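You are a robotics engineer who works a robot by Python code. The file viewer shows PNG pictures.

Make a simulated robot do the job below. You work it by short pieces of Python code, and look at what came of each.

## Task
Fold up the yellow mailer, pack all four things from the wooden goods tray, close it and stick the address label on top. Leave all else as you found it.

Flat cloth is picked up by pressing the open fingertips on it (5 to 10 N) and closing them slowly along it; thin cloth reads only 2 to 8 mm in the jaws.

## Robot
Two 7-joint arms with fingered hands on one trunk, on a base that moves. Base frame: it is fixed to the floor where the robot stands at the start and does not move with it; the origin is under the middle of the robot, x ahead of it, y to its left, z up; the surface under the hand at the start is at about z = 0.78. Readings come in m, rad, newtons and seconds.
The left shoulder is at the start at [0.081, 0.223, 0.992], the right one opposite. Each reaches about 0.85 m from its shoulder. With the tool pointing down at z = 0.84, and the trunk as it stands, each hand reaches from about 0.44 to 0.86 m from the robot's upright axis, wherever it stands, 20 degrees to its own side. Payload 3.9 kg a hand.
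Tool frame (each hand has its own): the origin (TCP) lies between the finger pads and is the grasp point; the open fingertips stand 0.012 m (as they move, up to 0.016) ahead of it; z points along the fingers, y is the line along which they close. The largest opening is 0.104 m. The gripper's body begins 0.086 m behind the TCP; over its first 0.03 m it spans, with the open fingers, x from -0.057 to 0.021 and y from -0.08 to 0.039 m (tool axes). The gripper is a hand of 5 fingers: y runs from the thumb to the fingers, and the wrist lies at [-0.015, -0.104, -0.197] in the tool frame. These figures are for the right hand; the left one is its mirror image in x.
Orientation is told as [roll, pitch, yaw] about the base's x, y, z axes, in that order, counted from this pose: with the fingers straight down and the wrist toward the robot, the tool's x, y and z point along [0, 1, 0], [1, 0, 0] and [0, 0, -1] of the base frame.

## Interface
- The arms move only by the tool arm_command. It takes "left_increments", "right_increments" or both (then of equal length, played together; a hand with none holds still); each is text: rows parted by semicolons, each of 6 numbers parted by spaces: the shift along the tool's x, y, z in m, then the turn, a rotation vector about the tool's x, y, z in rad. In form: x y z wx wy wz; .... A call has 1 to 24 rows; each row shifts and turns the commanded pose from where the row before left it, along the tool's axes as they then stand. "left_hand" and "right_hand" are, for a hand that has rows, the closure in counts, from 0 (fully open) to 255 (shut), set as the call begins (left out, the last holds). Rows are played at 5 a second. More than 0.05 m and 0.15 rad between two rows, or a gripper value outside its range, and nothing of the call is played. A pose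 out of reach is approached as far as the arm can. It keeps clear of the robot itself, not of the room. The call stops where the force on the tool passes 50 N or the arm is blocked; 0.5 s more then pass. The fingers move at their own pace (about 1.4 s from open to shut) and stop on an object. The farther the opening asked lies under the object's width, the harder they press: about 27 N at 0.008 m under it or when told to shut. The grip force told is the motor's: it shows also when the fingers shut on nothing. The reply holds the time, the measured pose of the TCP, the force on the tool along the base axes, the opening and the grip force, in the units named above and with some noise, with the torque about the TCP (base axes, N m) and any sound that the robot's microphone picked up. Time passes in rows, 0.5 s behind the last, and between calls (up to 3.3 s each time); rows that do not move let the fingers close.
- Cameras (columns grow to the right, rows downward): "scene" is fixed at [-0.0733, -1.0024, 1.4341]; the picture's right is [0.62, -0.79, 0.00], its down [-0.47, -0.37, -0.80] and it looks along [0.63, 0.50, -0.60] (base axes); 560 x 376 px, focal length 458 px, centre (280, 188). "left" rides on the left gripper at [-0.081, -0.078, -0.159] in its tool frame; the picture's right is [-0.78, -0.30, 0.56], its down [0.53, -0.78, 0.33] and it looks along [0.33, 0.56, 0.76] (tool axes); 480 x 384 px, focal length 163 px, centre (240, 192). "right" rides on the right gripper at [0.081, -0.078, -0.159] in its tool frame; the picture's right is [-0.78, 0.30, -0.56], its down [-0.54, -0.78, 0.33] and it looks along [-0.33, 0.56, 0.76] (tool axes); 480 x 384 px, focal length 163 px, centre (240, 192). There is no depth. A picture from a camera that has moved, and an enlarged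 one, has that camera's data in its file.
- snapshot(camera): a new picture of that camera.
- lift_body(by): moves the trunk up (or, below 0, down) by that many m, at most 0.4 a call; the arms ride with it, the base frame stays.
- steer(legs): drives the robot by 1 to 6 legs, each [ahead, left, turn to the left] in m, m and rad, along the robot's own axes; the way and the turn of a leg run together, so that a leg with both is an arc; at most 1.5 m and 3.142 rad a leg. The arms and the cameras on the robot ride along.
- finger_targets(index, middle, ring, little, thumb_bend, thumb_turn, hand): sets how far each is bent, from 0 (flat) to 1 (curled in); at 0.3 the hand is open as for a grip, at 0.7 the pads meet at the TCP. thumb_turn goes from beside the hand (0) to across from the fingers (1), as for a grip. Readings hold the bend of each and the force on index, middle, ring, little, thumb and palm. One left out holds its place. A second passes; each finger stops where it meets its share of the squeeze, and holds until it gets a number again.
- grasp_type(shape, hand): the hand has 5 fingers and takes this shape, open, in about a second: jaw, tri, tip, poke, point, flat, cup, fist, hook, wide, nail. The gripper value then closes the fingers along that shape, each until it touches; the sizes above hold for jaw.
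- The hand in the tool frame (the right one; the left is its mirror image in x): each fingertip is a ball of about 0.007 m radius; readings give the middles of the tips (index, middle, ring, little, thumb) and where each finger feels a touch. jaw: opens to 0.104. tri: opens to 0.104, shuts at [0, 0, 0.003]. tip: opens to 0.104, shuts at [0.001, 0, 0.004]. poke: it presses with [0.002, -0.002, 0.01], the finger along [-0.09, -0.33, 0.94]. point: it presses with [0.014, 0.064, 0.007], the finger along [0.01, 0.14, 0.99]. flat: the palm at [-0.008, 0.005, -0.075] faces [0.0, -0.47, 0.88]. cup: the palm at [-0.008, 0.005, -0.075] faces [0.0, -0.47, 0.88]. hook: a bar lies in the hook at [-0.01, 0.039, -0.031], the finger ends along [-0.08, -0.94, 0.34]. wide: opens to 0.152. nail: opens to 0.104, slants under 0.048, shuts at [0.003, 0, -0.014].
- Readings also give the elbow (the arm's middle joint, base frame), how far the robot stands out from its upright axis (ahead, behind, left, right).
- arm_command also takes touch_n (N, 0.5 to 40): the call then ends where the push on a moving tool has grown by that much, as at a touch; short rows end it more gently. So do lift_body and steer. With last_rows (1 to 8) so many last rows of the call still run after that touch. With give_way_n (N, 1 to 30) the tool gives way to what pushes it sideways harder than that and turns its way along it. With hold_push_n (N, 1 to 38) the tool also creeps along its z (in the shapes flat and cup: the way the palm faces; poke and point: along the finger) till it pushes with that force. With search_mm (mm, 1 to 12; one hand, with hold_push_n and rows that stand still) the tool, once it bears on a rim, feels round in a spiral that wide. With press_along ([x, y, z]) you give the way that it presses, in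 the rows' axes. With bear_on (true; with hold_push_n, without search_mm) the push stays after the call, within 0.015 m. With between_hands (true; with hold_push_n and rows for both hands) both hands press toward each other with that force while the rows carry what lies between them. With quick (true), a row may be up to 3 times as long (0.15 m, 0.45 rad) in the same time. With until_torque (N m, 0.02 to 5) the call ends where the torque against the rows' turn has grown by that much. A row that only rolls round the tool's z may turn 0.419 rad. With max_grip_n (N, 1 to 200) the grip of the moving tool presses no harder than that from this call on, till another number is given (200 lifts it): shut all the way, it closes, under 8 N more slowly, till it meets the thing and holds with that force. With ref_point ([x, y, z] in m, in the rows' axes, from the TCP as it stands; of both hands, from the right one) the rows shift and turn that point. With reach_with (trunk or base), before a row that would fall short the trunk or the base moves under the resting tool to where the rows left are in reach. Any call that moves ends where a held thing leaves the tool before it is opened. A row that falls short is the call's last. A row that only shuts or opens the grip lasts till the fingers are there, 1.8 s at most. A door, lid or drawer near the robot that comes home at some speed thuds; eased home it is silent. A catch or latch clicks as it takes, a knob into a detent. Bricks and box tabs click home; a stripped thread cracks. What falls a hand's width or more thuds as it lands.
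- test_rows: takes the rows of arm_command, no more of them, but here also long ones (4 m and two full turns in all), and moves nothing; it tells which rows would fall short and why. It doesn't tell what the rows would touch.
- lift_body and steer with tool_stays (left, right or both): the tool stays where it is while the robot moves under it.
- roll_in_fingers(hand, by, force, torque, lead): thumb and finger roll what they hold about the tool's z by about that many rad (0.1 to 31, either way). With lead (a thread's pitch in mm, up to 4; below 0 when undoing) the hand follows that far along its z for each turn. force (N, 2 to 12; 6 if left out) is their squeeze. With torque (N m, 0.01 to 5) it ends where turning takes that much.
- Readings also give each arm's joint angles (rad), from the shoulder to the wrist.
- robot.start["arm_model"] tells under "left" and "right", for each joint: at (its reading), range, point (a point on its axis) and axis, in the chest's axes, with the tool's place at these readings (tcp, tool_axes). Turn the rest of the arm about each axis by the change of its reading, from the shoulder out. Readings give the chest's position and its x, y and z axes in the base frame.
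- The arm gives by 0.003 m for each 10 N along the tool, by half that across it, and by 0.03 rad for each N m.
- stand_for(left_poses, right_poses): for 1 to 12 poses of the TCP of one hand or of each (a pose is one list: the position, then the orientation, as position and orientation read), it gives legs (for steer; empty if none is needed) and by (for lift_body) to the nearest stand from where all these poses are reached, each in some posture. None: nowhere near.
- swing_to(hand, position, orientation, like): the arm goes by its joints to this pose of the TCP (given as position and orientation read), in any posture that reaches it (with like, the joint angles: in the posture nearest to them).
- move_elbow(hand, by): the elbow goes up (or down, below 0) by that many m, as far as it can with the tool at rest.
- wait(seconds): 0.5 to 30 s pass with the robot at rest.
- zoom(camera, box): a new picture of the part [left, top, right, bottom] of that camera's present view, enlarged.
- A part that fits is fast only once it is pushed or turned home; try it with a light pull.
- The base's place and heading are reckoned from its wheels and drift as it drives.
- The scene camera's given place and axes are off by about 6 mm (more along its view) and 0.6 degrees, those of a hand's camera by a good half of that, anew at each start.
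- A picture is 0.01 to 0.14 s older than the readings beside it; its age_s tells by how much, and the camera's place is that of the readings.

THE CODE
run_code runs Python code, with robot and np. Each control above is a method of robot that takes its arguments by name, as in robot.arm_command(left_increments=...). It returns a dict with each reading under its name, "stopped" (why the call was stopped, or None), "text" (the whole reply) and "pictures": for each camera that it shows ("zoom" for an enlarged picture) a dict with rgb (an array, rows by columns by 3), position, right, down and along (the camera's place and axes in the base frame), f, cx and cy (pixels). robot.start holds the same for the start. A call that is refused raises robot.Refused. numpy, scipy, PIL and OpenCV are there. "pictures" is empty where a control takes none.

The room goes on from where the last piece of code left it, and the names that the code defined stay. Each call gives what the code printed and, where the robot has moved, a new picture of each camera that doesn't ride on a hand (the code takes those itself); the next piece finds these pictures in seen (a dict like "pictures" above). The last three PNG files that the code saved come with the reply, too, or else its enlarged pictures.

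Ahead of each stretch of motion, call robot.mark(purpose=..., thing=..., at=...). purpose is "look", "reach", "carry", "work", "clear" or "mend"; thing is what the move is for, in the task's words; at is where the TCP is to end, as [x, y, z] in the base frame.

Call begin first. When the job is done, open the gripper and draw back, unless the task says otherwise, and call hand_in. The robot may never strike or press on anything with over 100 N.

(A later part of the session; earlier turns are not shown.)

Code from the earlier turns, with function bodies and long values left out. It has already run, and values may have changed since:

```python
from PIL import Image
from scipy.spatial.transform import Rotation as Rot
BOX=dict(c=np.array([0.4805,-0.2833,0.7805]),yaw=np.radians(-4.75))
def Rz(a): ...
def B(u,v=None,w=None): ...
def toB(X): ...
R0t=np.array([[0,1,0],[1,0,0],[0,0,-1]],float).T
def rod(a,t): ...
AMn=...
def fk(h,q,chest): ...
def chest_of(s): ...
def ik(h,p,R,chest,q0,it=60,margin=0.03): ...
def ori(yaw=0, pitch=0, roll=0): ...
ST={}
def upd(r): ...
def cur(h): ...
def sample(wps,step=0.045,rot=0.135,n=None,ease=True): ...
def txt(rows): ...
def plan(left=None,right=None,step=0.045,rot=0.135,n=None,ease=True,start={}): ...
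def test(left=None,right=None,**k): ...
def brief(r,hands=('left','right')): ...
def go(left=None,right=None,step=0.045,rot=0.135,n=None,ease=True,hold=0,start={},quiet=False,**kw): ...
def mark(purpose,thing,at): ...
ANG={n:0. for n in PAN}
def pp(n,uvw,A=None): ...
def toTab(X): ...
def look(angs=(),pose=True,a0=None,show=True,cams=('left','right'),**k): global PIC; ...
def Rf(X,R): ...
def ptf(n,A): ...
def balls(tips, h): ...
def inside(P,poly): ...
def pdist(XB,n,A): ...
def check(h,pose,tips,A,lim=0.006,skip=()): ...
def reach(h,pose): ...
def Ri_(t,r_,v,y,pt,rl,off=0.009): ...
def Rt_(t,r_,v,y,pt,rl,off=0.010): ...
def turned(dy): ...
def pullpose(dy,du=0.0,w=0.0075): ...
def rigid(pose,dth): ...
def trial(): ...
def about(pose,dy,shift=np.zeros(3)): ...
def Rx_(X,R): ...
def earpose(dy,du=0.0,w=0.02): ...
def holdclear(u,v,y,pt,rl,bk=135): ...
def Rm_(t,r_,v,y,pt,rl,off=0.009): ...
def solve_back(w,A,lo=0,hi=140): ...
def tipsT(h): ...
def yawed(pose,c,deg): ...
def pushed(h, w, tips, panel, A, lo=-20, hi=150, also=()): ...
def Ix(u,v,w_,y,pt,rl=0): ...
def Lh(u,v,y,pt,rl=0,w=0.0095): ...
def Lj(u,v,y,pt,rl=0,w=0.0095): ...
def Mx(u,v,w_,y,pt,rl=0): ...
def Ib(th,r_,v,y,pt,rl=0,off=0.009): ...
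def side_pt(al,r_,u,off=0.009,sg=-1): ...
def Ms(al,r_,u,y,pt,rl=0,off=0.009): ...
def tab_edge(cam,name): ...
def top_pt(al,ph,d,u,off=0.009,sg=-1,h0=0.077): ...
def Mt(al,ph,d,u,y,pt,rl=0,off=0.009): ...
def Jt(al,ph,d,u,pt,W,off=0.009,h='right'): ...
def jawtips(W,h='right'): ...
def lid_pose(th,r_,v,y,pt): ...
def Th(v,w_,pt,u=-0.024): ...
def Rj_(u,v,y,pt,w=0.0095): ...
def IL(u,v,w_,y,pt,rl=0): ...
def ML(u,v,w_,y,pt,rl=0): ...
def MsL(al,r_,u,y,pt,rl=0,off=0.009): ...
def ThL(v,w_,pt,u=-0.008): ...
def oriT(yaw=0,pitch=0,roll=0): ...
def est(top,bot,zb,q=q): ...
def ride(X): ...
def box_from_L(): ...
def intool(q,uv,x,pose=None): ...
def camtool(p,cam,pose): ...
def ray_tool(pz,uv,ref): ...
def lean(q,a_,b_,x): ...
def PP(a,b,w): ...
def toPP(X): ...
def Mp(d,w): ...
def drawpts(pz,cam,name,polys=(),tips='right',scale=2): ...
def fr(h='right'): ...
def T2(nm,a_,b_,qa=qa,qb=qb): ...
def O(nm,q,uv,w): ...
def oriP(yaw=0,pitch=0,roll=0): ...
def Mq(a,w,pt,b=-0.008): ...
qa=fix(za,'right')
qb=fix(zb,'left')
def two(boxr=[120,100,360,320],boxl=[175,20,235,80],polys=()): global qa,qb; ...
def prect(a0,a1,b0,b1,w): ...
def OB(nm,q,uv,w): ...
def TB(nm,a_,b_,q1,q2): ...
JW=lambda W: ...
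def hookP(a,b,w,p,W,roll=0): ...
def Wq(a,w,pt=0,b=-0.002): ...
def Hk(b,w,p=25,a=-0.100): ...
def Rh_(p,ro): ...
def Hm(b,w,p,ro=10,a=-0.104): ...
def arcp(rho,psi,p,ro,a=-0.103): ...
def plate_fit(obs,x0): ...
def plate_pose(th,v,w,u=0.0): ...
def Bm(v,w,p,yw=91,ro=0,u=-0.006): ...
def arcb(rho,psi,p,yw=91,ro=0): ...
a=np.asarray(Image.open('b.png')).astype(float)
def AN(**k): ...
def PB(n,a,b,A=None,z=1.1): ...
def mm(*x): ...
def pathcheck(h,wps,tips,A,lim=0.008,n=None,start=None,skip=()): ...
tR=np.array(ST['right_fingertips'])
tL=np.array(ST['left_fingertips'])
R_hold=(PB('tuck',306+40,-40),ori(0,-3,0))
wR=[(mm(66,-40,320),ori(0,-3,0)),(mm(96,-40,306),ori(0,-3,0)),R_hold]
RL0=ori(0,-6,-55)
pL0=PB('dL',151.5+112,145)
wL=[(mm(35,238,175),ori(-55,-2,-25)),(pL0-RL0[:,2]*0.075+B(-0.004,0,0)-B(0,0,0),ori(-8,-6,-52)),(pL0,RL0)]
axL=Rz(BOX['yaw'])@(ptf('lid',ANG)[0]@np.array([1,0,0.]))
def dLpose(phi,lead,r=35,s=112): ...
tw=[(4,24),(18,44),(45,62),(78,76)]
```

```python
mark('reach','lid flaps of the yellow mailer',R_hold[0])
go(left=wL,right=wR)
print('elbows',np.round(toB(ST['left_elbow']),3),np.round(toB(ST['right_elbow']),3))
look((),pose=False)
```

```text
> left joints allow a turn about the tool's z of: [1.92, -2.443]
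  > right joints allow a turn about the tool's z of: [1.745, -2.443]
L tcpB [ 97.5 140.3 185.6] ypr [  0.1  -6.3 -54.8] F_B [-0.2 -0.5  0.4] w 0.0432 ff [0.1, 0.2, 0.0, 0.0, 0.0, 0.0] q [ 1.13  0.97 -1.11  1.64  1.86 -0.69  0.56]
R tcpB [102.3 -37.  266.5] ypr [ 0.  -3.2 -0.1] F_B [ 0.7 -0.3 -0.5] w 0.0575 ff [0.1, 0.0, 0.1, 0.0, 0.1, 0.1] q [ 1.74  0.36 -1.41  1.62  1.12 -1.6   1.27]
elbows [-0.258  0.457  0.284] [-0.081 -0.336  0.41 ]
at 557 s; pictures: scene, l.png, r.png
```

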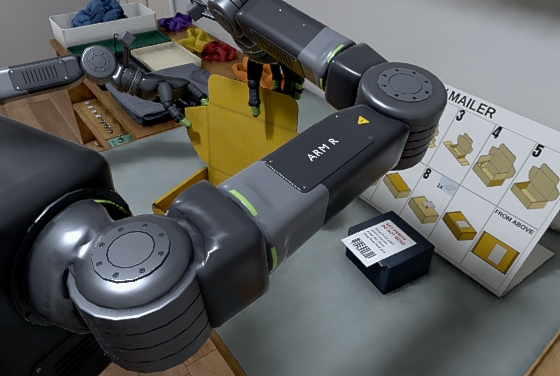

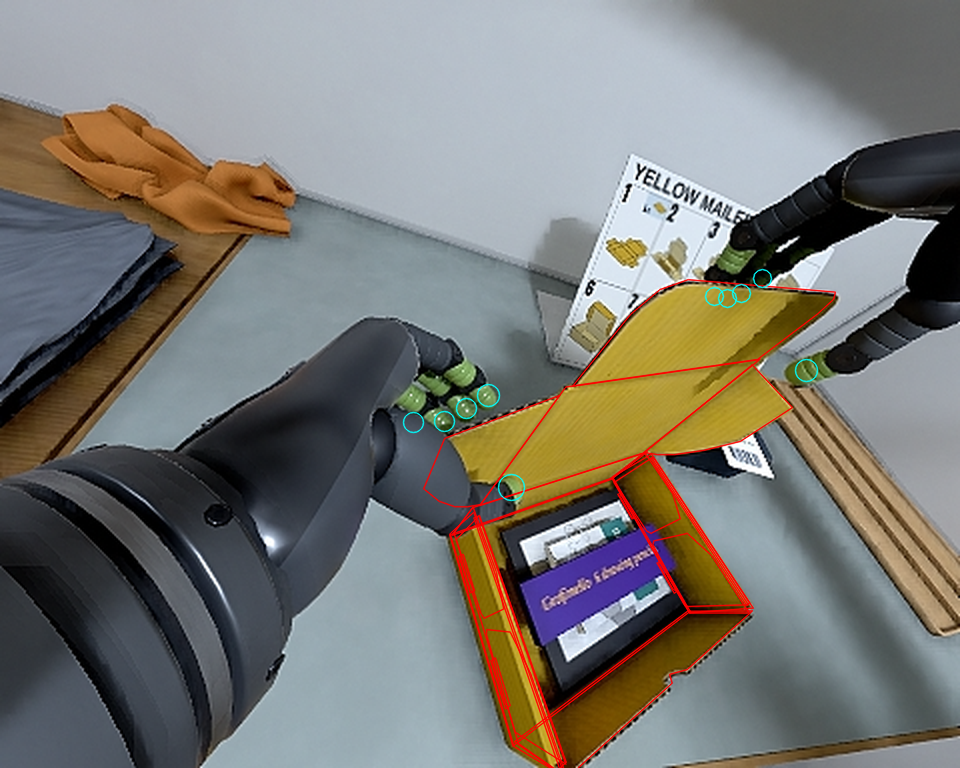

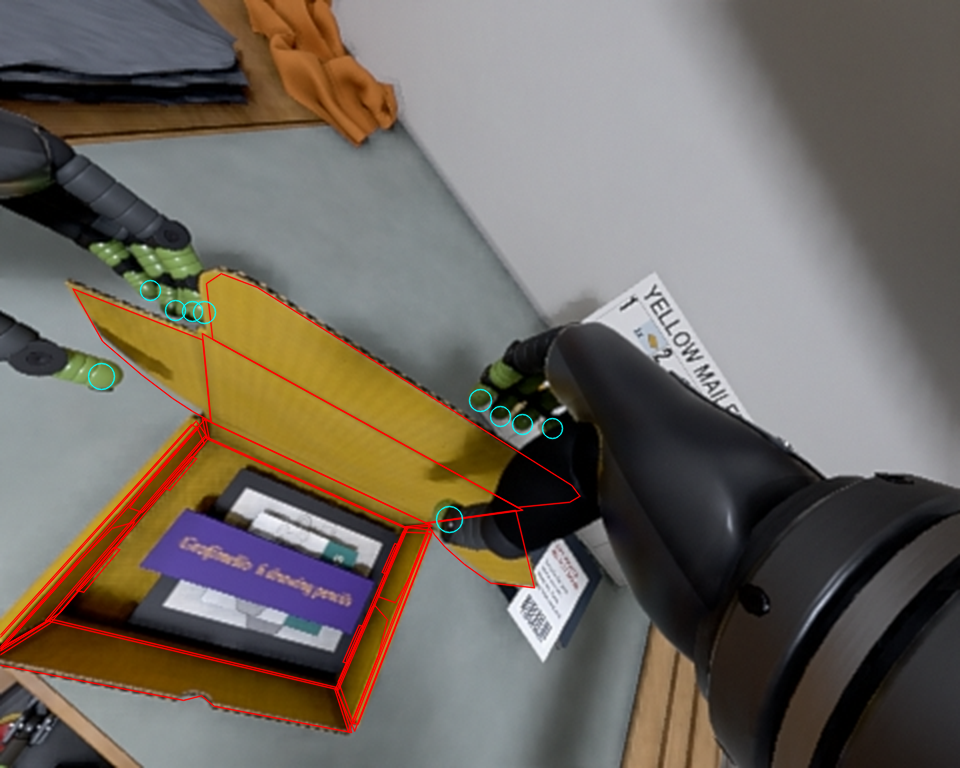

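```python
r=robot.snapshot(camera='left'); print([k for k in r.keys()][:50])
if 'left_position' in r: upd(r); print(np.round(toB(cur('left')[0])*1000,1),np.round(toB(cur('right')[0])*1000,1))
mark('work','left dust flap of the yellow mailer',dLpose(78,76)[0])
go(left=[(pL0,RL0)],right=[R_hold],n=1,hold=4,left_hand=255,right_hand=255)
fr('left'); fr('right')
```

```text
['stopped', 'text', 'taken', 'pictures']
  > left_mean force: [0.26, 0.23, -0.01]
  > left_touch: [-, -, [0.0279, -0.0011, 0.0014], -, -]
  > right_mean force: [0.12, -0.02, -0.17]
  > left joints allow a turn about the tool's z of: [1.92, -2.443]
  > right joints allow a turn about the tool's z of: [1.745, -2.443]
L tcpB [ 95.5 146.4 183.1] ypr [  0.1  -6.3 -54.8] F_B [-0.5 -0.7  0.4] w 0.0123 ff [0.0, 0.0, 0.5, 0.0, 0.0, 0.1] q [ 1.12  0.98 -1.1   1.64  1.87 -0.69  0.55]
R tcpB [104.9 -40.1 265.5] ypr [-0.1 -3.2 -0.1] F_B [ 0.2 -0.1  0.1] w 0.0182 ff [0.0, 0.0, 0.1, 0.0, 0.0, 0.0] q [ 1.74  0.36 -1.41  1.62  1.12 -1.6   1.26]
{'bend': [0.66, 0.67, 0.7, 0.68, 0.65, 1.0], 'finger forces': [0.0, 0.0, 0.5, 0.0, 0.0, 0.1], 'gripper_width': 0.0123, 'gripper_force': 0.0, 'touch': [None, None, [0.0279, -0.0011, 0.0014], None, None], 'mean force': [0.26, 0.23, -0.01], 'fingertips': [[-0.0053, 0.0123, 0.0034], [0.0111, 0.011, 0.0043], [0.0284, 0.0056, 0.0013], [0.0424, 0.0118, -0.0122], [-0.0003, -0.0155, 0.0025]]}
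{'bend': [0.63, 0.64, 0.64, 0.62, 0.62, 1.0], 'finger forces': [0.0, 0.0, 0.1, 0.0, 0.0, 0.0], 'gripper_width': 0.0182, 'gripper_force': 0.1, 'touch': [[0.0048, 0.0211, 0.0041], [-0.0107, 0.0197, 0.0039], [-0.0271, 0.0199, -0.0003], None, [0.0006, -0.0251, 0.0031]], 'mean force': [0.12, -0.02, -0.17], 'fingertips': [[0.0058, 0.0164, 0.0036], [-0.011, 0.0149, 0.0039], [-0.0273, 0.0146, 0.0], [-0.0433, 0.0201, -0.0117], [0.0001, -0.0194, 0.0028]]}
at 559 s; pictures: scene
```

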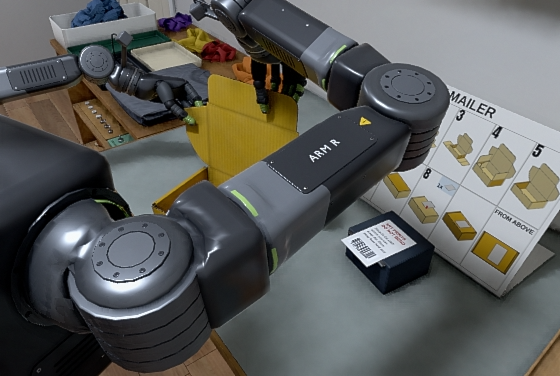

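```python
r=upd(robot.wait(seconds=0.5)); brief(r); fr('left'); fr('right')
```

```text
> left_mean force: [0.67, -0.27, -0.08]
  > left_touch: [[-0.004, 0.0008, 0.004], [0.0124, 0.0009, 0.0039], [0.0273, -0.0011, -0.0002], -, [-0.0004, -0.0029, 0.0023]]
  > right_mean force: [-0.48, 0.06, -0.52]
  > right_touch: [[0.0044, -0.0001, 0.0033], [-0.0116, -0.0008, 0.0023], [-0.0276, -0.0006, 0.0015], [-0.0432, 0.0002, -0.0123], [0.0, -0.0028, 0.0026]]
L tcpB [ 95.4 144.4 184.4] ypr [ -0.3  -5.9 -54.9] F_B [ 0.8 -2.1 -0.2] w 0.0 ff [12.0, 7.5, 2.8, 0.0, 21.9, 0.0] q [ 1.12  0.98 -1.1   1.64  1.87 -0.69  0.55]
R tcpB [105.5 -40.3 265.5] ypr [ 0.3 -3.2 -0.3] F_B [-0.8  0.4 -0.3] w 0.001 ff [10.9, 4.4, 5.2, 1.4, 21.7, 0.0] q [ 1.74  0.36 -1.41  1.62  1.12 -1.6   1.26]
{'bend': [0.7, 0.7, 0.71, 0.71, 0.7, 1.0], 'finger forces': [12.0, 7.5, 2.8, 0.0, 21.9, 0.0], 'gripper_width': 0.0, 'gripper_force': 26.7, 'touch': [[-0.004, 0.0008, 0.004], [0.0124, 0.0009, 0.0039], [0.0273, -0.0011, -0.0002], None, [-0.0004, -0.0029, 0.0023]], 'mean force': [0.67, -0.27, -0.08], 'fingertips': [[-0.0036, 0.0059, 0.0041], [0.0121, 0.0048, 0.0043], [0.028, 0.0042, -0.0003], [0.0416, 0.0025, -0.0114], [-0.0005, -0.0066, 0.0021]]}
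{'bend': [0.71, 0.71, 0.71, 0.71, 0.69, 1.0], 'finger forces': [10.9, 4.4, 5.2, 1.4, 21.7, 0.0], 'gripper_width': 0.001, 'gripper_force': 27.3, 'touch': [[0.0044, -0.0001, 0.0033], [-0.0116, -0.0008, 0.0023], [-0.0276, -0.0006, 0.0015], [-0.0432, 0.0002, -0.0123], [0.0, -0.0028, 0.0026]], 'mean force': [-0.48, 0.06, -0.52], 'fingertips': [[0.0042, 0.0034, 0.0028], [-0.0111, 0.0052, 0.0022], [-0.0276, 0.0036, 0.0003], [-0.0436, 0.0045, -0.0121], [-0.0004, -0.0082, 0.0019]]}
at 560 s; pictures: scene
```

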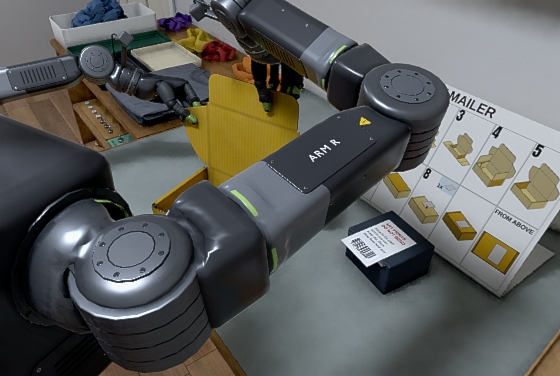

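```python
go(left=[dLpose(4,24),dLpose(18,44)],rot=0.1,hold=2); fr('left')
ANG['dL']=18; look((),pose=False)
```

```text
> left_mean force: [0.02, -4.04, 1.46]
  > left_touch: [[-0.005, 0.0003, 0.0029], [0.0127, 0.0007, 0.0034], [0.0284, 0.0026, 0.0001], [0.0424, 0.0044, -0.0053], [-0.0001, -0.0032, 0.0024]]
  > right_mean force: [-0.13, 4.12, -0.05]
  > right_touch: [[0.007, 0.0005, 0.0034], [-0.011, -0.0011, 0.002], [-0.027, -0.0009, 0.0006], [-0.0415, -0.0018, -0.0122], [0.0011, -0.0028, 0.0016]]
  > left joints allow a turn about the tool's z of: [6.283, -1.571]
L tcpB [ 86.8 145.3 185.4] ypr [ 40.8  -2.6 -51.3] F_B [-0.6 -4.6 -0.4] w 0.0 ff [10.0, 7.6, 6.1, 3.1, 27.3, 0.0] q [ 1.03  0.97 -1.1   2.16  0.43 -1.1   2.19]
R tcpB [106.5 -38.7 265.4] ypr [ 0.5 -2.9  0.2] F_B [ 0.2  4.3 -0.4] w 0.0001 ff [13.3, 4.8, 4.8, 1.4, 24.6, 0.0] q [ 1.74  0.36 -1.41  1.62  1.11 -1.59  1.26]
{'bend': [0.71, 0.7, 0.7, 0.72, 0.7, 1.0], 'finger forces': [10.0, 7.6, 6.1, 3.1, 27.3, 0.0], 'gripper_width': 0.0, 'gripper_force': 26.5, 'touch': [[-0.005, 0.0003, 0.0029], [0.0127, 0.0007, 0.0034], [0.0284, 0.0026, 0.0001], [0.0424, 0.0044, -0.0053], [-0.0001, -0.0032, 0.0024]], 'mean force': [0.02, -4.04, 1.46], 'fingertips': [[-0.0056, 0.0039, 0.004], [0.0121, 0.0048, 0.0043], [0.0272, 0.0072, 0.001], [0.0429, 0.002, -0.0127], [-0.0002, -0.0067, 0.0026]]}
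at 562 s; pictures: scene, l.png, r.png
```

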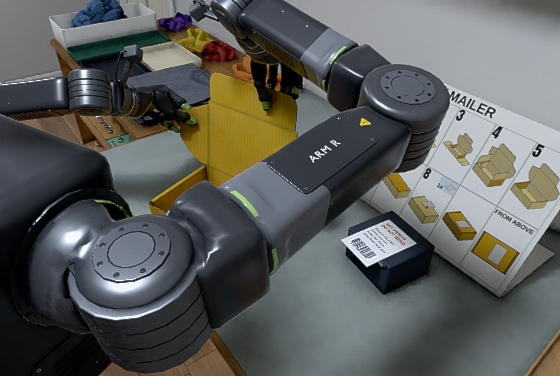

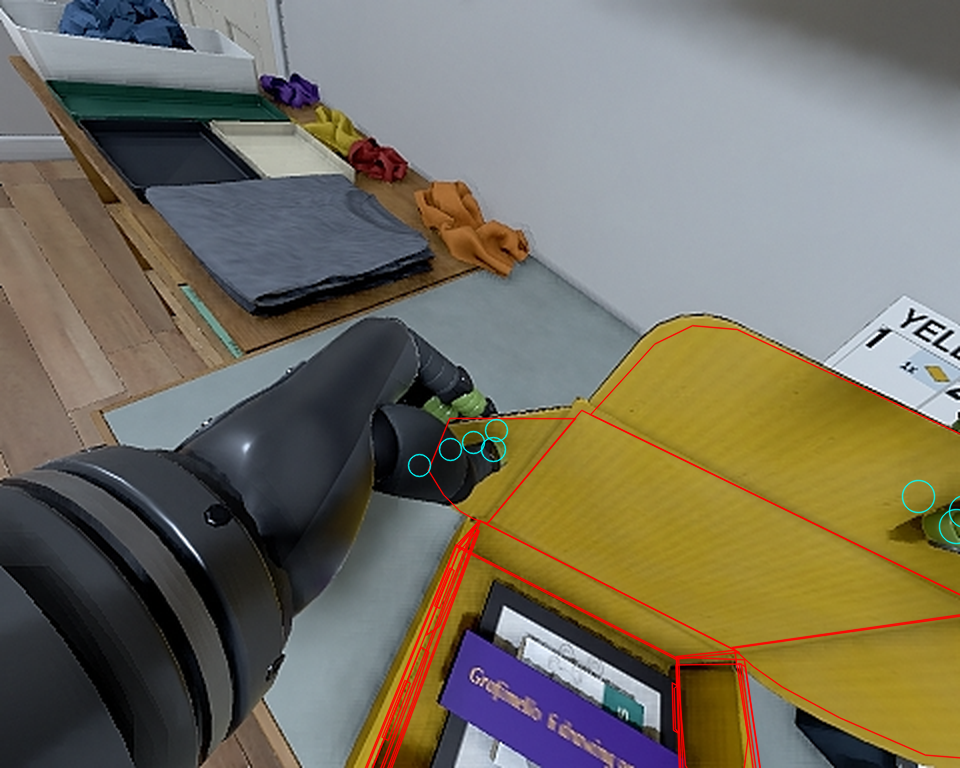

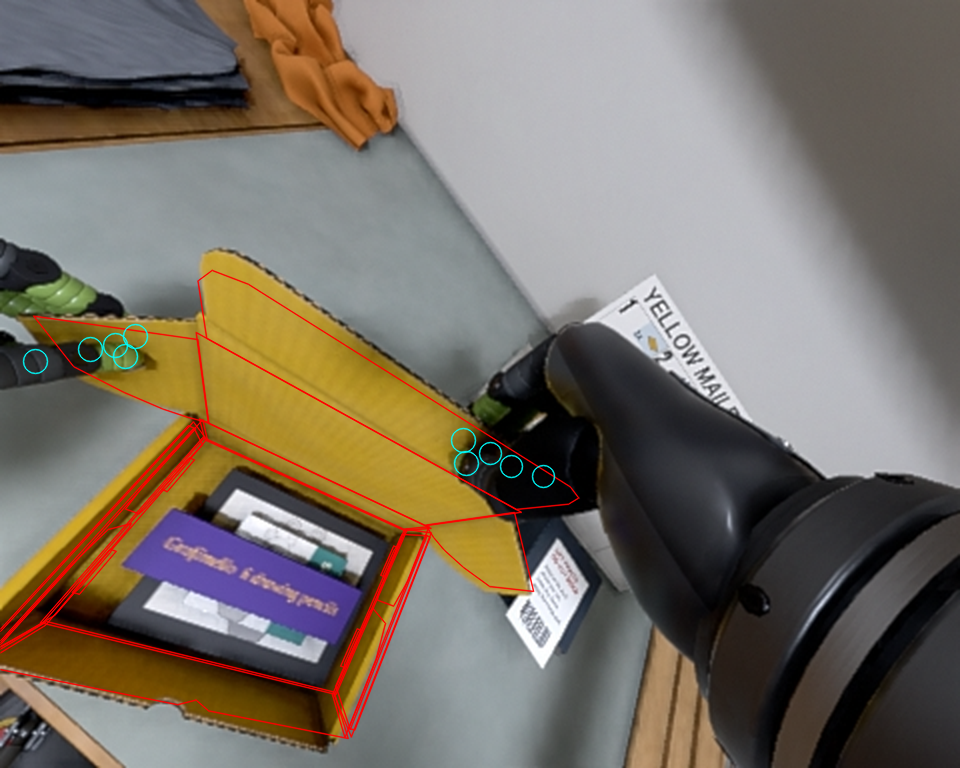

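```python
ANG['dL']=25
look(('dL','lid','tuck'),rads=(14,9,6,4,3))
```

```text
fit: c [ 0.415  -0.4708  0.7797] yaw 4.06 moved(B) [-3.2  5.6  0. ] {'dL': np.float64(24.0), 'lid': np.float64(-2.5), 'tuck': np.float64(-0.9)} n [46, 131] med 1.05
at 562 s; pictures: l.png, r.png
```

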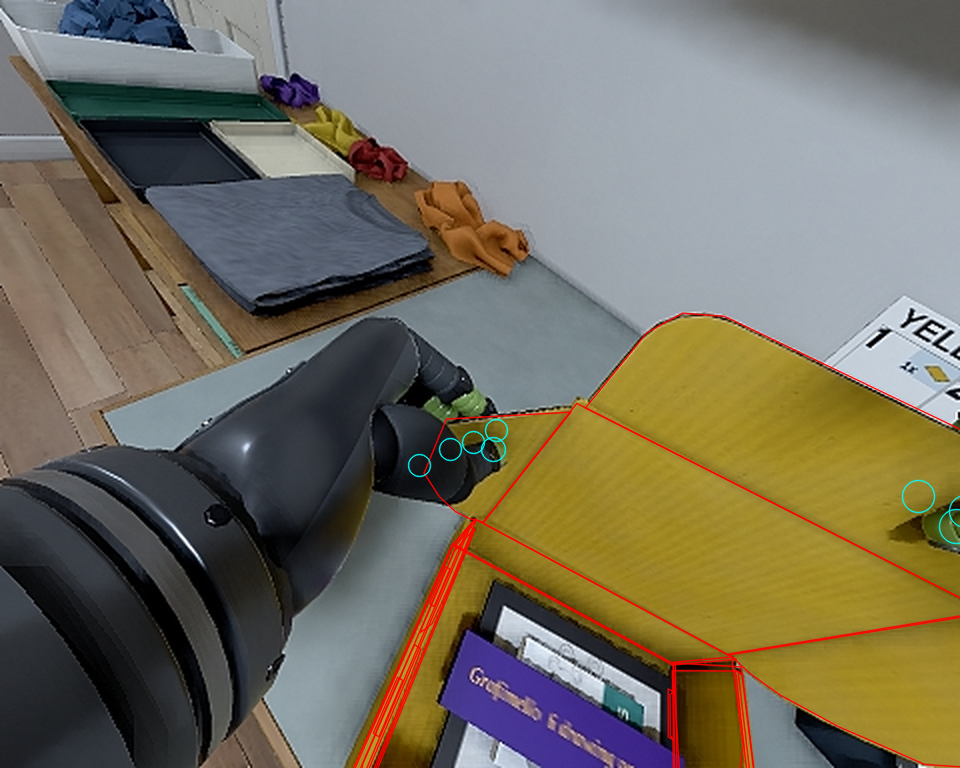

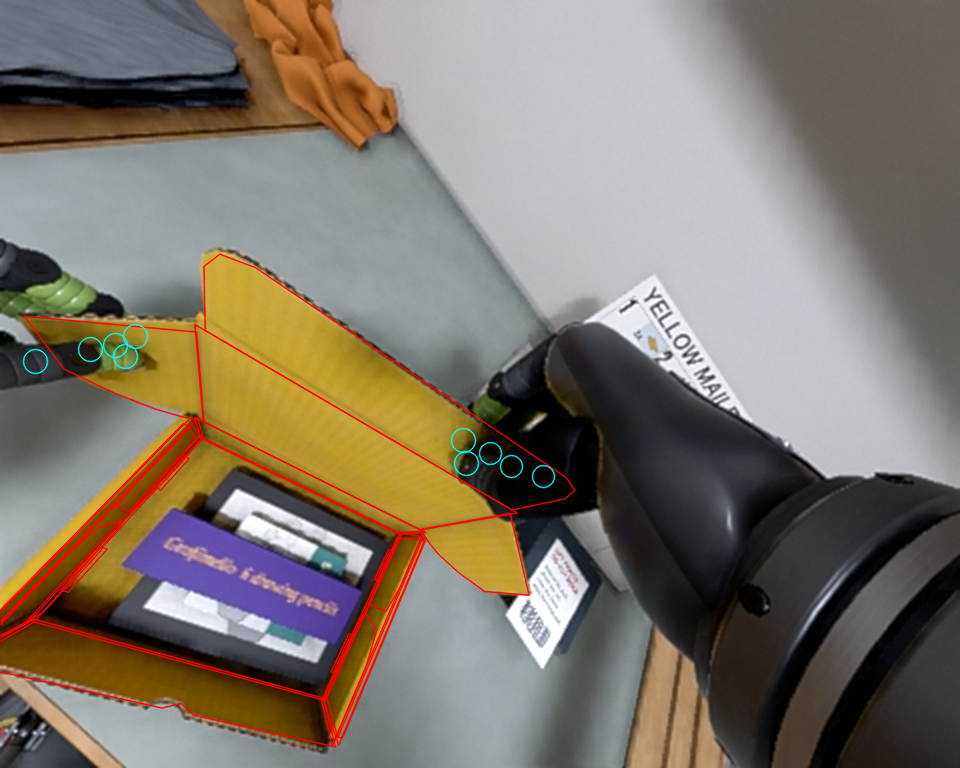

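```python
def hand_gap(pl,pr,tl=None,tr=None):
    Nl,Cl,Rl=balls(tl if tl is not None else ST['left_fingertips'],'left'); Nr,Cr,Rr=balls(tr if tr is not None else ST['right_fingertips'],'right')
    Xl=pl[0]+Cl@pl[1].T; Xr=pr[0]+Cr@pr[1].T; D=np.linalg.norm(Xl[:,None]-Xr[None],axis=2)-Rl[:,None]-Rr[None]
    i,j=np.unravel_index(np.argmin(D),D.shape); return Nl[i],Nr[j],round(D[i,j]*1000)
axL=Rz(BOX['yaw'])@(ptf('lid',ANG)[0]@np.array([1,0,0.]))
Rf,tf=ptf('dL',ANG); print('tcp on flap',np.round((toB(cur('left')[0])-tf)@Rf*1000,1))
tw=[(45,62),(65,78),(82,88)]
for ph,ld in tw:
    ps=dLpose(ph,ld,r=32); print(ph,ld,np.round(toB(ps[0])*1000),'reach %.2f'%reach('left',ps),check('left',ps,ST['left_fingertips'],AN(dL=ph),0.01),hand_gap(ps,cur('right')))
    q,e=ik('left',*ps,chest_of(ST),ST['left_joint angles']); print(np.round(q,2),e, np.round(toB(fk('left',q,chest_of(ST))[2][3]),3))
print(AMn['left']['rng'])
r=test(left=[dLpose(*x,r=32) for x in tw],rot=0.1)
```

```text
tcp on flap [262.8 144.4   0.3]
45 62 [ 77. 133. 187.] reach 0.32 ['dL:mid1.0 -4out@(252,147)'] ('cam', 'cam', 53)
[ 1.05  0.75 -1.14  2.21  0.23 -1.63  2.39] 5.195857441451558e-05 [-0.222  0.4    0.238]
65 78 [ 71. 124. 188.] reach 0.34 ['dL:idx1.0 -4out@(266,136)'] ('cam', 'cam', 35)
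[ 1.29  0.58 -1.43  2.14  0.28 -1.98  2.73] 0.0001458792681152137 [-0.165  0.358  0.277]
82 88 [ 68. 114. 188.] reach 0.36 ['dL:idx1.0 -5out@(266,136)'] ('cam', 'cam', 32)
[ 1.52  0.5  -1.66  2.03  0.52 -1.98  2.97] 0.026125548905289456 [-0.138  0.338  0.336]
[[-1.1519  2.9671]
 [-0.4014  2.5656]
 [-2.5656  2.5656]
 [ 0.0349  2.5133]
 [-2.8623  2.8623]
 [-2.0071  2.0071]
 [-3.002   3.002 ]]
9 rows: every row is in reach
left fingertips at the last pose, as now bent (base frame): [[0.482, -0.346, 0.971], [0.471, -0.344, 0.959], [0.458, -0.342, 0.949], [0.437, -0.346, 0.946], [0.476, -0.357, 0.967]]
at 562 s; pictures: scene
```

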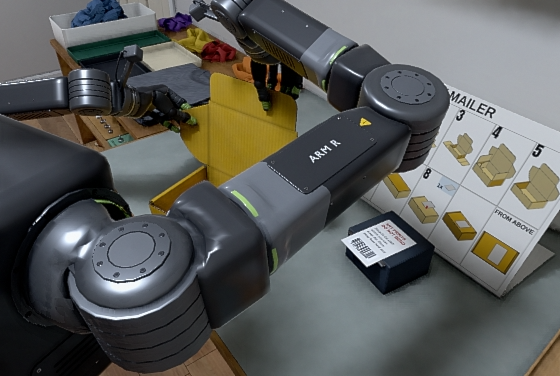

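```python
go(left=[dLpose(45,61,r=32),dLpose(64,73,r=32),dLpose(80,80,r=32)],rot=0.1,hold=2); fr('left')
ANG['dL']=78; look(('dL','lid'),rads=(14,9,6,4,3))
```

```text
> left_mean force: [0.39, -0.26, -1.34]
  > left_touch: [[-0.004, 0.0009, 0.0034], [0.0085, 0.0008, 0.0043], [0.0272, 0.0, -0.0004], -, [-0.0002, -0.0022, 0.0025]]
  > right_mean force: [-0.56, 0.0, 0.08]
  > right_touch: [[0.0031, 0.0001, 0.0032], [-0.0108, -0.0002, 0.002], [-0.0271, -0.001, -0.0006], [-0.0433, -0.0021, -0.0132], [-0.0009, -0.0029, 0.0021]]
  > left joints allow a turn about the tool's z of: [6.283, -0.175]
L tcpB [ 68.9 118.6 188.4] ypr [ 74.1   3.  -46.8] F_B [ 0.5 -0.8 -0.4] w 0.0 ff [11.5, 7.6, 4.5, 0.0, 24.1, 0.0] q [ 1.42  0.55 -1.56  2.12  0.4  -2.    2.87]
R tcpB [110.1 -43.8 265.5] ypr [ 1.9 -2.9  0.2] F_B [-1.   1.9 -0.1] w 0.0001 ff [11.4, 6.5, 4.5, 2.0, 24.8, 0.1] q [ 1.74  0.37 -1.41  1.62  1.11 -1.59  1.26]
{'bend': [0.7, 0.7, 0.71, 0.73, 0.7, 1.0], 'finger forces': [11.5, 7.6, 4.5, 0.0, 24.1, 0.0], 'gripper_width': 0.0, 'gripper_force': 27.1, 'touch': [[-0.004, 0.0009, 0.0034], [0.0085, 0.0008, 0.0043], [0.0272, 0.0, -0.0004], None, [-0.0002, -0.0022, 0.0025]], 'mean force': [0.39, -0.26, -1.34], 'fingertips': [[-0.0044, 0.0052, 0.0035], [0.0087, 0.0051, 0.0041], [0.0268, 0.0051, -0.0006], [0.0408, -0.0003, -0.0126], [0.0006, -0.0061, 0.0024]]}
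fit: c [ 0.4152 -0.4702  0.7797] yaw 3.24 moved(B) [0.2 0.5 0. ] {'dL': np.float64(76.9), 'lid': np.float64(-2.7)} n [44, 93] med 0.68
at 565 s; pictures: scene, l.png, r.png
```

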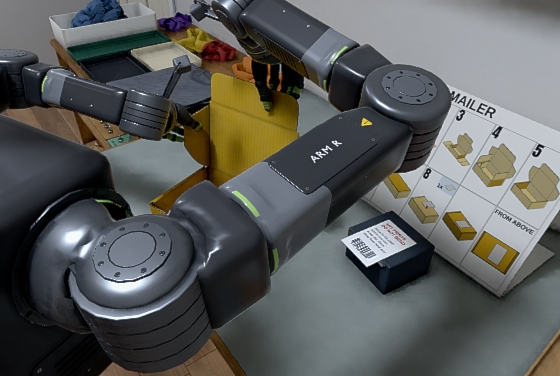

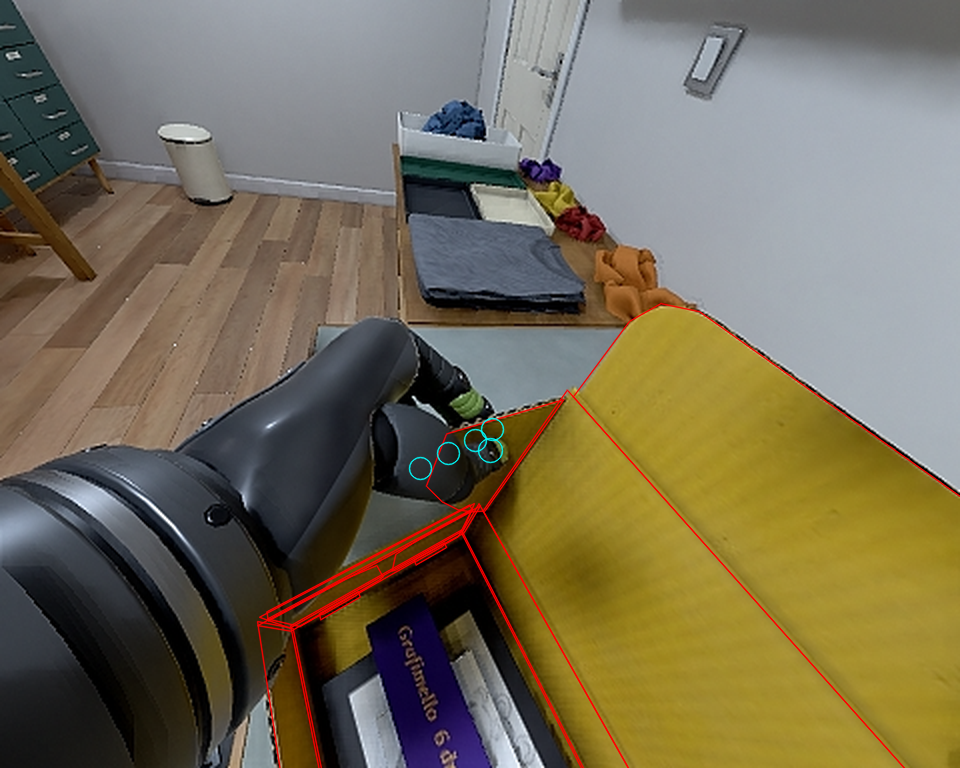

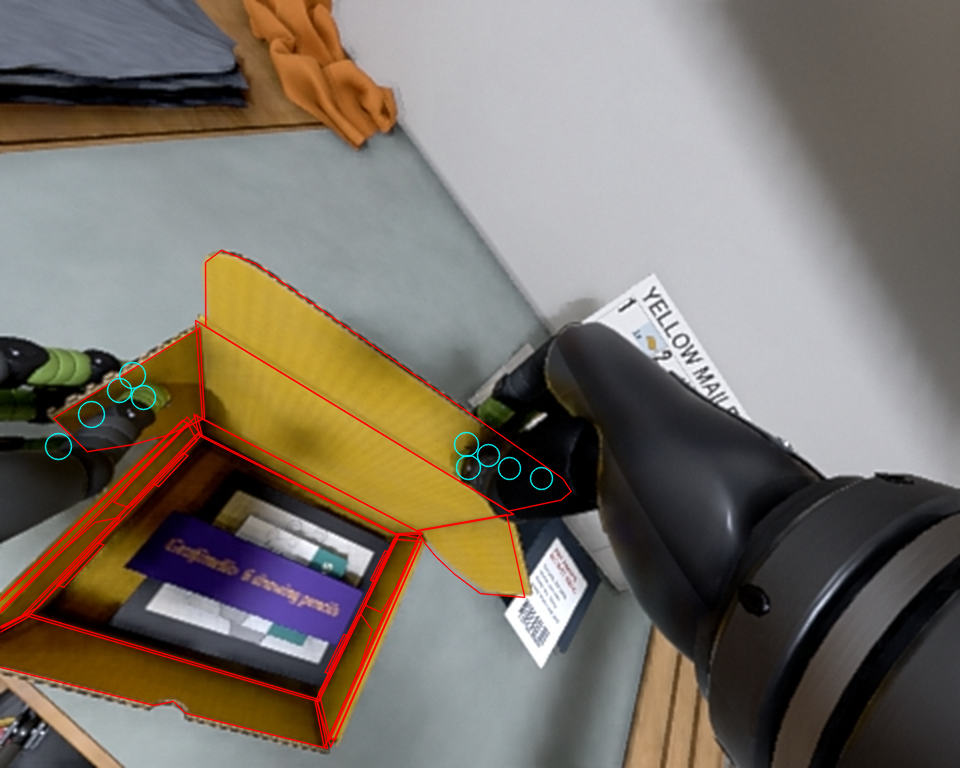

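```python
def lidframe(A=None):
    R,t=ptf('lid',A or ANG); o=R@np.array([0.1515,0,0.0011])+t
    return o,R[:,0],R[:,1],R[:,2]      # hinge, along lid, left, inward normal (box frame)
def LP(s,v,n,A=None):
    o,es,ev,en=lidframe(A); return B(o+(s*es+v*ev+n*en)/1000)
def lidori(yaw,roll,A=None,lag=0,pitch=0):
    A=A or ANG; th=A['back']+A['lid']-90-lag
    return Rz(BOX['yaw'])@Rot.from_euler('y',-np.radians(th)).as_matrix()@Rz(np.radians(yaw))@Rot.from_euler('x',np.radians(roll)).as_matrix()@Rot.from_euler('y',-np.radians(pitch)).as_matrix()@R0t
TH=np.array([0,-0.028,0.0025])
def p3(h,phi,r,s,A=None,off=9.6,yaw=27,roll=55,lag=0):
    sg=1 if h=='left' else -1; f=np.radians(phi)
    X=LP(s,sg*(110+r*np.cos(f)+off*np.sin(f)),r*np.sin(f)-off*np.cos(f),A); R=lidori(-sg*yaw,-sg*roll,A,lag)
    return (X-R@TH,R)
axL=Rz(BOX['yaw'])@lidframe()[1]; RL0=lidori(0,-55)
Lpre=p3('left',35,54,114,off=32)
wL=[dLpose(74,74,r=33),dLpose(54,60,r=42),dLpose(38,42,r=72),dLpose(36,24,r=104),(mm(80,214,200),lidori(-4,-55)),Lpre]
t40=jawtips(0.04,'left')
print(np.round(toB(Lpre[0])*1000))
S,_=sample([cur('left')]+wL)
for i,ps in enumerate(S): print(i,np.round(toB(ps[0])*1000),'%.2f'%reach('left',ps),check('left',ps,t40,AN(dL=35),0.012),check('left',ps,t40,AN(dL=50),0.004))
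r=test(left=wL)
```

```text
[122. 162. 185.]
0 [ 67. 119. 188.] 0.34 ['dL:idx0.8 -9in@(278,164)'] ['dL:ring1.0 -5out@(243,169)']
1 [ 69. 119. 189.] 0.34 ['dL:mid0.8 -9in@(262,173)'] ['dL:ring1.0 -3out@(241,166)']
2 [ 68. 125. 189.] 0.32 ['dL:ring1.0 -6in@(241,169)'] ['dL:ring1.0 +4out@(241,168)']
3 [ 67. 135. 189.] 0.31 ['dL:ring1.0 -2out@(241,176)'] []
4 [ 63. 148. 189.] 0.31 ['dL:mid1.0 +7out@(252,173)'] []
5 [ 58. 162. 190.] 0.31 [] []
6 [ 51. 175. 191.] 0.32 [] []
7 [ 42. 187. 192.] 0.33 [] []
8 [ 40. 196. 193.] 0.36 [] []
9 [ 48. 204. 195.] 0.39 [] []
10 [ 60. 211. 198.] 0.43 [] []
11 [ 75. 214. 200.] 0.47 [] []
12 [ 88. 211. 199.] 0.51 [] []
13 [101. 196. 195.] 0.54 [] []
14 [115. 174. 188.] 0.57 [] []
15 [122. 162. 185.] 0.58 [] []
15 rows: every row is in reach
left fingertips at the last pose, as now bent (base frame): [[0.53, -0.31, 0.966], [0.531, -0.303, 0.955], [0.535, -0.291, 0.942], [0.537, -0.272, 0.937], [0.521, -0.302, 0.965]]
at 565 s; pictures: scene
```

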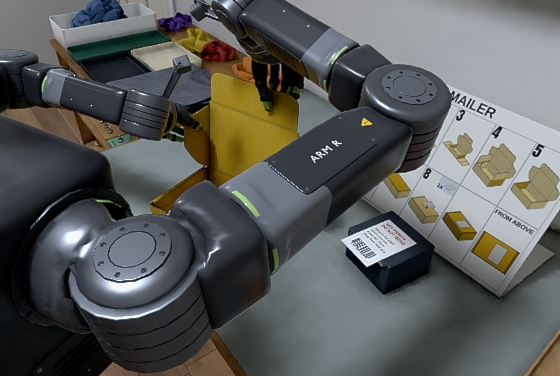

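```python
def run(pl,pre=0,post=0,quiet=False,**kw):
    pl={h:[np.zeros(6)]*pre+list(v)+[np.zeros(6)]*post for h,v in pl.items()}
    N=len(next(iter(pl.values()))); k=int(np.ceil(N/24)); b=np.linspace(0,N,k+1).round().astype(int)
    for i in range(k):
        r=upd(robot.arm_command(**{h+'_increments':txt(v[b[i]:b[i+1]]) for h,v in pl.items()},**kw))
        if r['stopped']: break
    if not quiet: brief(r)
    return r
mark('clear','left dust flap of the yellow mailer',Lpre[0])
run(plan(left=wL),pre=3,left_hand=157); fr('left')
ANG['dL']=36; look(('dL','lid','tuck','dR'),rads=(14,9,6,4,3))
```

```text
> right_touch: [[0.0052, 0.0014, 0.0049], [-0.0105, 0.0003, 0.0017], [-0.0278, -0.0024, 0.0005], [-0.0427, -0.0029, -0.0133], [-0.0018, -0.0022, 0.0019]]
  > left joints allow a turn about the tool's z of: [0.524, -1.745]
L tcpB [122.3 160.3 187.2] ypr [-16.  -12.8 -58.1] F_B [-1.   0.9  0. ] w 0.0398 ff [0.0, 0.0, 0.0, 0.0, 0.1, 0.0] q [ 1.39  0.69 -1.35  0.94  2.44 -1.24 -0.13]
R tcpB [110.  -42.5 265.7] ypr [ 2.4 -2.8  0.2] F_B [-0.6 -0.2  0.2] w 0.0001 ff [12.5, 6.7, 3.2, 0.5, 22.9, 0.1] q [ 1.74  0.37 -1.4   1.62  1.11 -1.6   1.26]
{'bend': [0.55, 0.55, 0.55, 0.55, 0.55, 1.0], 'finger forces': [0.0, 0.0, 0.0, 0.0, 0.1, 0.0], 'gripper_width': 0.0398, 'gripper_force': 0.0, 'touch': [[-0.004, 0.0009, 0.0034], [0.0085, 0.0008, 0.0043], [0.0272, 0.0, -0.0004], None, [-0.0002, -0.0022, 0.0025]], 'mean force': [0.39, -0.26, -1.34], 'fingertips': [[-0.0053, 0.028, 0.0034], [0.0113, 0.0259, 0.004], [0.0277, 0.028, 0.0004], [0.0434, 0.0295, -0.0124], [-0.0003, -0.0289, 0.003]]}
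fit: c [ 0.4236 -0.4637  0.7797] yaw -0.11 moved(B) [8.7 6.  0. ] {'dL': np.float64(36.5), 'lid': np.float64(-0.6), 'tuck': np.float64(0.2), 'dR': np.float64(33.7)} n [140, 122] med 0.58
at 571 s; pictures: scene, l.png, r.png
```

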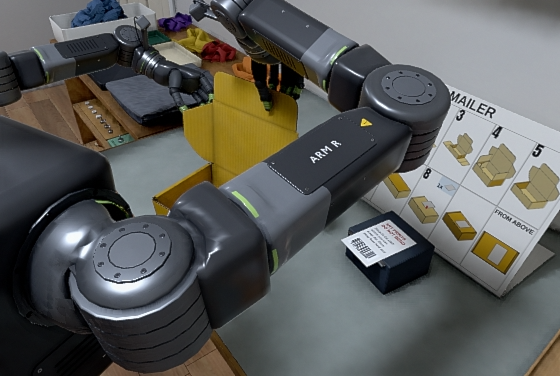

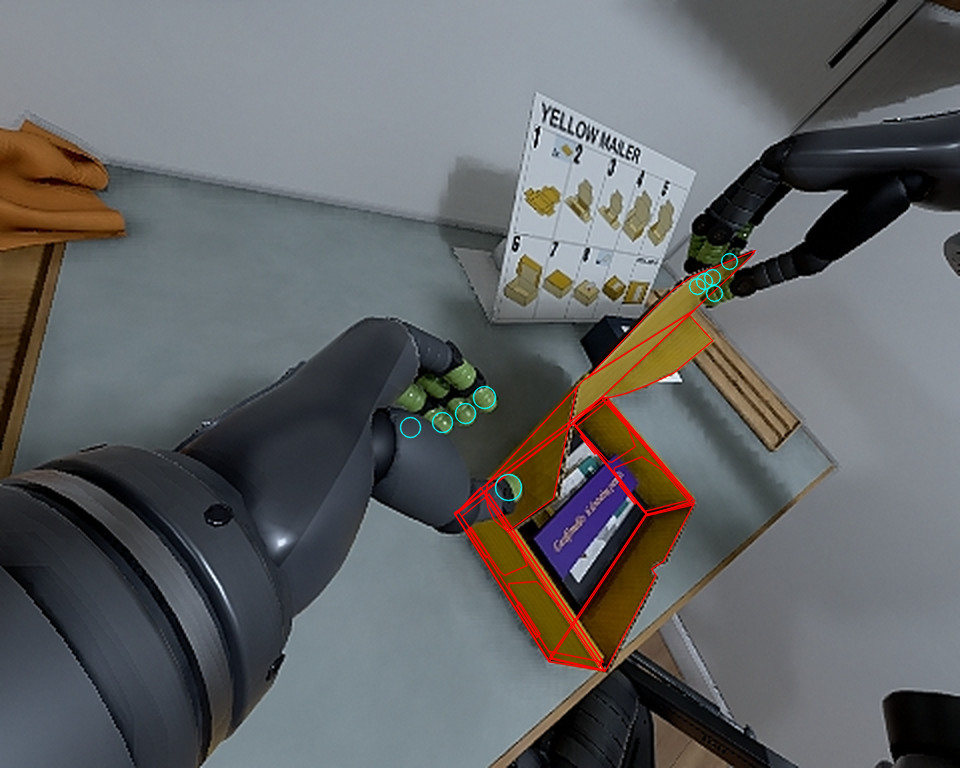

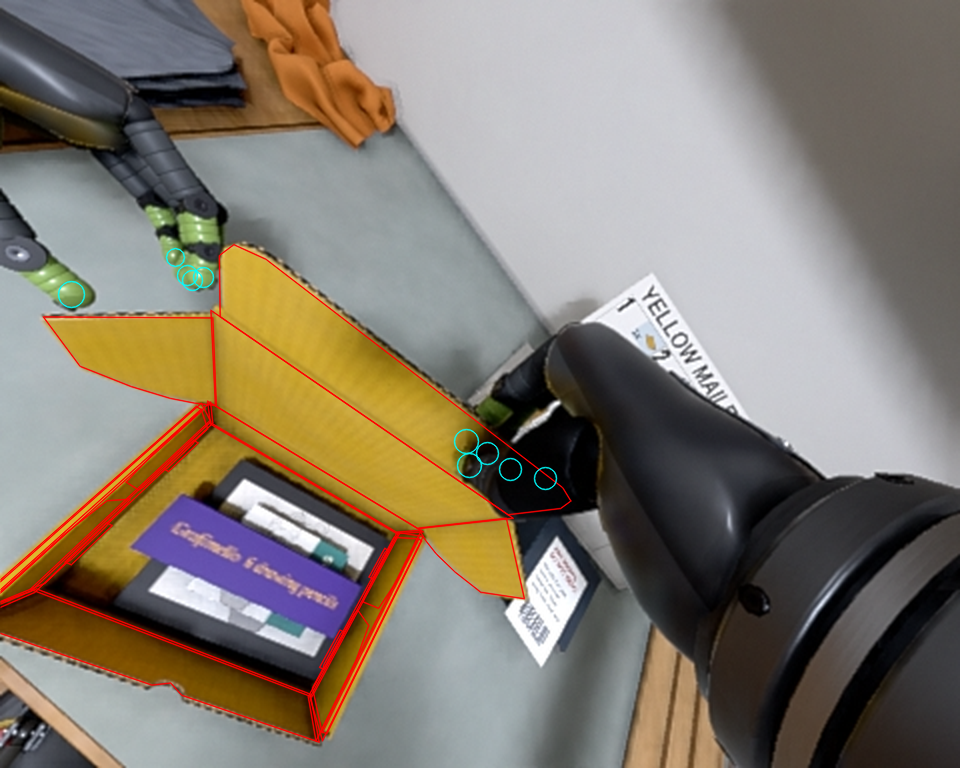

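```python
Rf,tf=ptf('tuck',ANG); on=(toB(cur('right')[0])-tf)@Rf*1000; print('tcp on tuck',np.round(on,1),'table',toTab(BOX['c']))
vR=on[1]; rR=on[0]-306
def tkpose(tau,pitch,r=None): return (PB('tuck',306+(r or rR-1.5),vR,AN(tuck=tau)),ori(1,pitch,0))
IDX=np.array([0.0,0.028,0.004])
def tkpush(tau,pitch,r,off=8.6,y=0.028):
    R=ori(0,pitch,0); X=PB('tuck',306+r,vR,AN(tuck=tau),z=1.1-off); return (X-R@np.array([0,y,0.004]),R)
tw=[(4,20),(17,40),(45,60),(75,74),(94,80)]
for ta,pi_ in tw:
    ps=tkpose(ta,pi_); print(ta,pi_,np.round(toB(ps[0])*1000),'reach %.2f'%reach('right',ps),check('right',ps,ST['right_fingertips'],AN(tuck=ta),0.012),hand_gap(cur('left'),ps))
t40r=jawtips(0.04,'right')
pu=[(100,76,41),(120,66,45),(138,56,50)]
for ta,pi_,r_ in pu:
    ps=tkpush(ta,pi_,r_); print(ta,pi_,np.round(toB(ps[0])*1000),'reach %.2f'%reach('right',ps),check('right',ps,t40r,AN(tuck=ta),0.012),hand_gap(cur('left'),ps))
r=test(right=[tkpose(*x) for x in tw]+[tkpush(*x) for x in pu],rot=0.1)
```

```text
tcp on tuck [344.8 -42.5   1.1] table [ 0.1462 -0.1676  0.    ]
4 20 [101. -43. 264.] reach 0.40 ['tuck:lit0.8 -9out@(371,-87)'] ('idx1.0', 'idx1.0', 183)
17 40 [ 93. -43. 264.] reach 0.36 ['tuck:lit0.8 -7in@(371,-87)'] ('idx1.0', 'idx1.0', 185)
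45 60 [ 77. -43. 256.] reach 0.35 ['tuck:lit0.8 -9out@(371,-87)'] ('idx1.0', 'idx1.0', 186)
75 74 [ 65. -43. 240.] reach 0.37 ['tuck:lit1.0 -6out@(356,-87)'] ('idx1.0', 'idx1.0', 184)
94 80 [ 63. -43. 228.] reach 0.39 ['tuck:ring1.0 -6out@(342,-70)'] ('idx1.0', 'idx1.0', 182)
100 76 [ 48. -43. 206.] reach 0.39 ['tuck:mid1.0 -1out@(347,-54)'] ('idx1.0', 'idx1.0', 183)
120 66 [ 41. -43. 192.] reach 0.37 ['tuck:mid1.0 -1out@(352,-54)'] ('idx1.0', 'idx1.0', 185)
138 56 [ 39. -43. 179.] reach 0.35 ['tuck:mid1.0 -0out@(357,-54)'] ('idx1.0', 'idx1.0', 185)
20 rows: every row is in reach
right fingertips at the last pose, as now bent (base frame): [[0.469, -0.502, 0.963], [0.466, -0.516, 0.963], [0.464, -0.534, 0.963], [0.453, -0.55, 0.97], [0.46, -0.507, 0.953]]
at 571 s; pictures: scene
```

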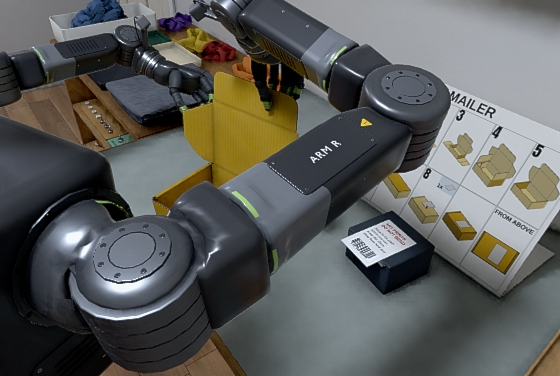

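```python
def tkpose(tau,pitch,r=None): return (PB('tuck',306+(r or rR-1.5),vR,AN(tuck=tau)),ori(3,pitch,0))
mark('work','tuck flap of the yellow mailer',tkpush(138,56,50)[0])
go(right=[tkpose(4,20),tkpose(17,40)],rot=0.1,hold=2); fr('right')
ANG['tuck']=22; look(('tuck','lid'),rads=(14,9,6,4,3))
```

```text
> left_mean force: [0.19, -0.12, 0.39]
  > right_mean force: [-0.18, -0.31, -0.11]
  > right_touch: [[0.0106, 0.0017, 0.0037], [-0.0106, 0.0002, 0.0001], [-0.027, -0.0022, -0.002], [-0.0416, 0.0001, -0.0135], [0.0008, -0.0026, 0.0037]]
  > right joints allow a turn about the tool's z of: [1.222, -1.571]
L tcpB [104.9 160.5 186.8] ypr [-12.6 -12.8 -58.1] F_B [ 0.6 -0.5 -0.1] w 0.0398 ff [0.1, 0.0, 0.0, 0.1, 0.0, 0.0] q [ 1.39  0.69 -1.35  0.94  2.44 -1.24 -0.13]
R tcpB [ 94.1 -42.  264.8] ypr [ 3.1 39.3 -0.2] F_B [ 0.1 -1.4  0.1] w 0.0001 ff [16.4, 6.1, 2.9, 3.8, 29.4, 0.1] q [ 1.72  0.38 -1.72  2.08  0.29 -1.75  1.76]
{'bend': [0.69, 0.71, 0.71, 0.71, 0.7, 1.0], 'finger forces': [16.4, 6.1, 2.9, 3.8, 29.4, 0.1], 'gripper_width': 0.0001, 'gripper_force': 26.6, 'touch': [[0.0106, 0.0017, 0.0037], [-0.0106, 0.0002, 0.0001], [-0.027, -0.0022, -0.002], [-0.0416, 0.0001, -0.0135], [0.0008, -0.0026, 0.0037]], 'mean force': [-0.18, -0.31, -0.11], 'fingertips': [[0.0096, 0.0057, 0.0036], [-0.0117, 0.0029, 0.0021], [-0.0271, 0.0025, -0.0006], [-0.0417, 0.0041, -0.0121], [0.0016, -0.007, 0.0019]]}
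fit: c [ 0.4611 -0.4565  0.7797] yaw -6.32 moved(B) [37.6  7.3  0. ] {'tuck': np.float64(14.6), 'lid': np.float64(9.6)} n [97, 76] med 0.64
at 574 s; pictures: scene, l.png, r.png
```

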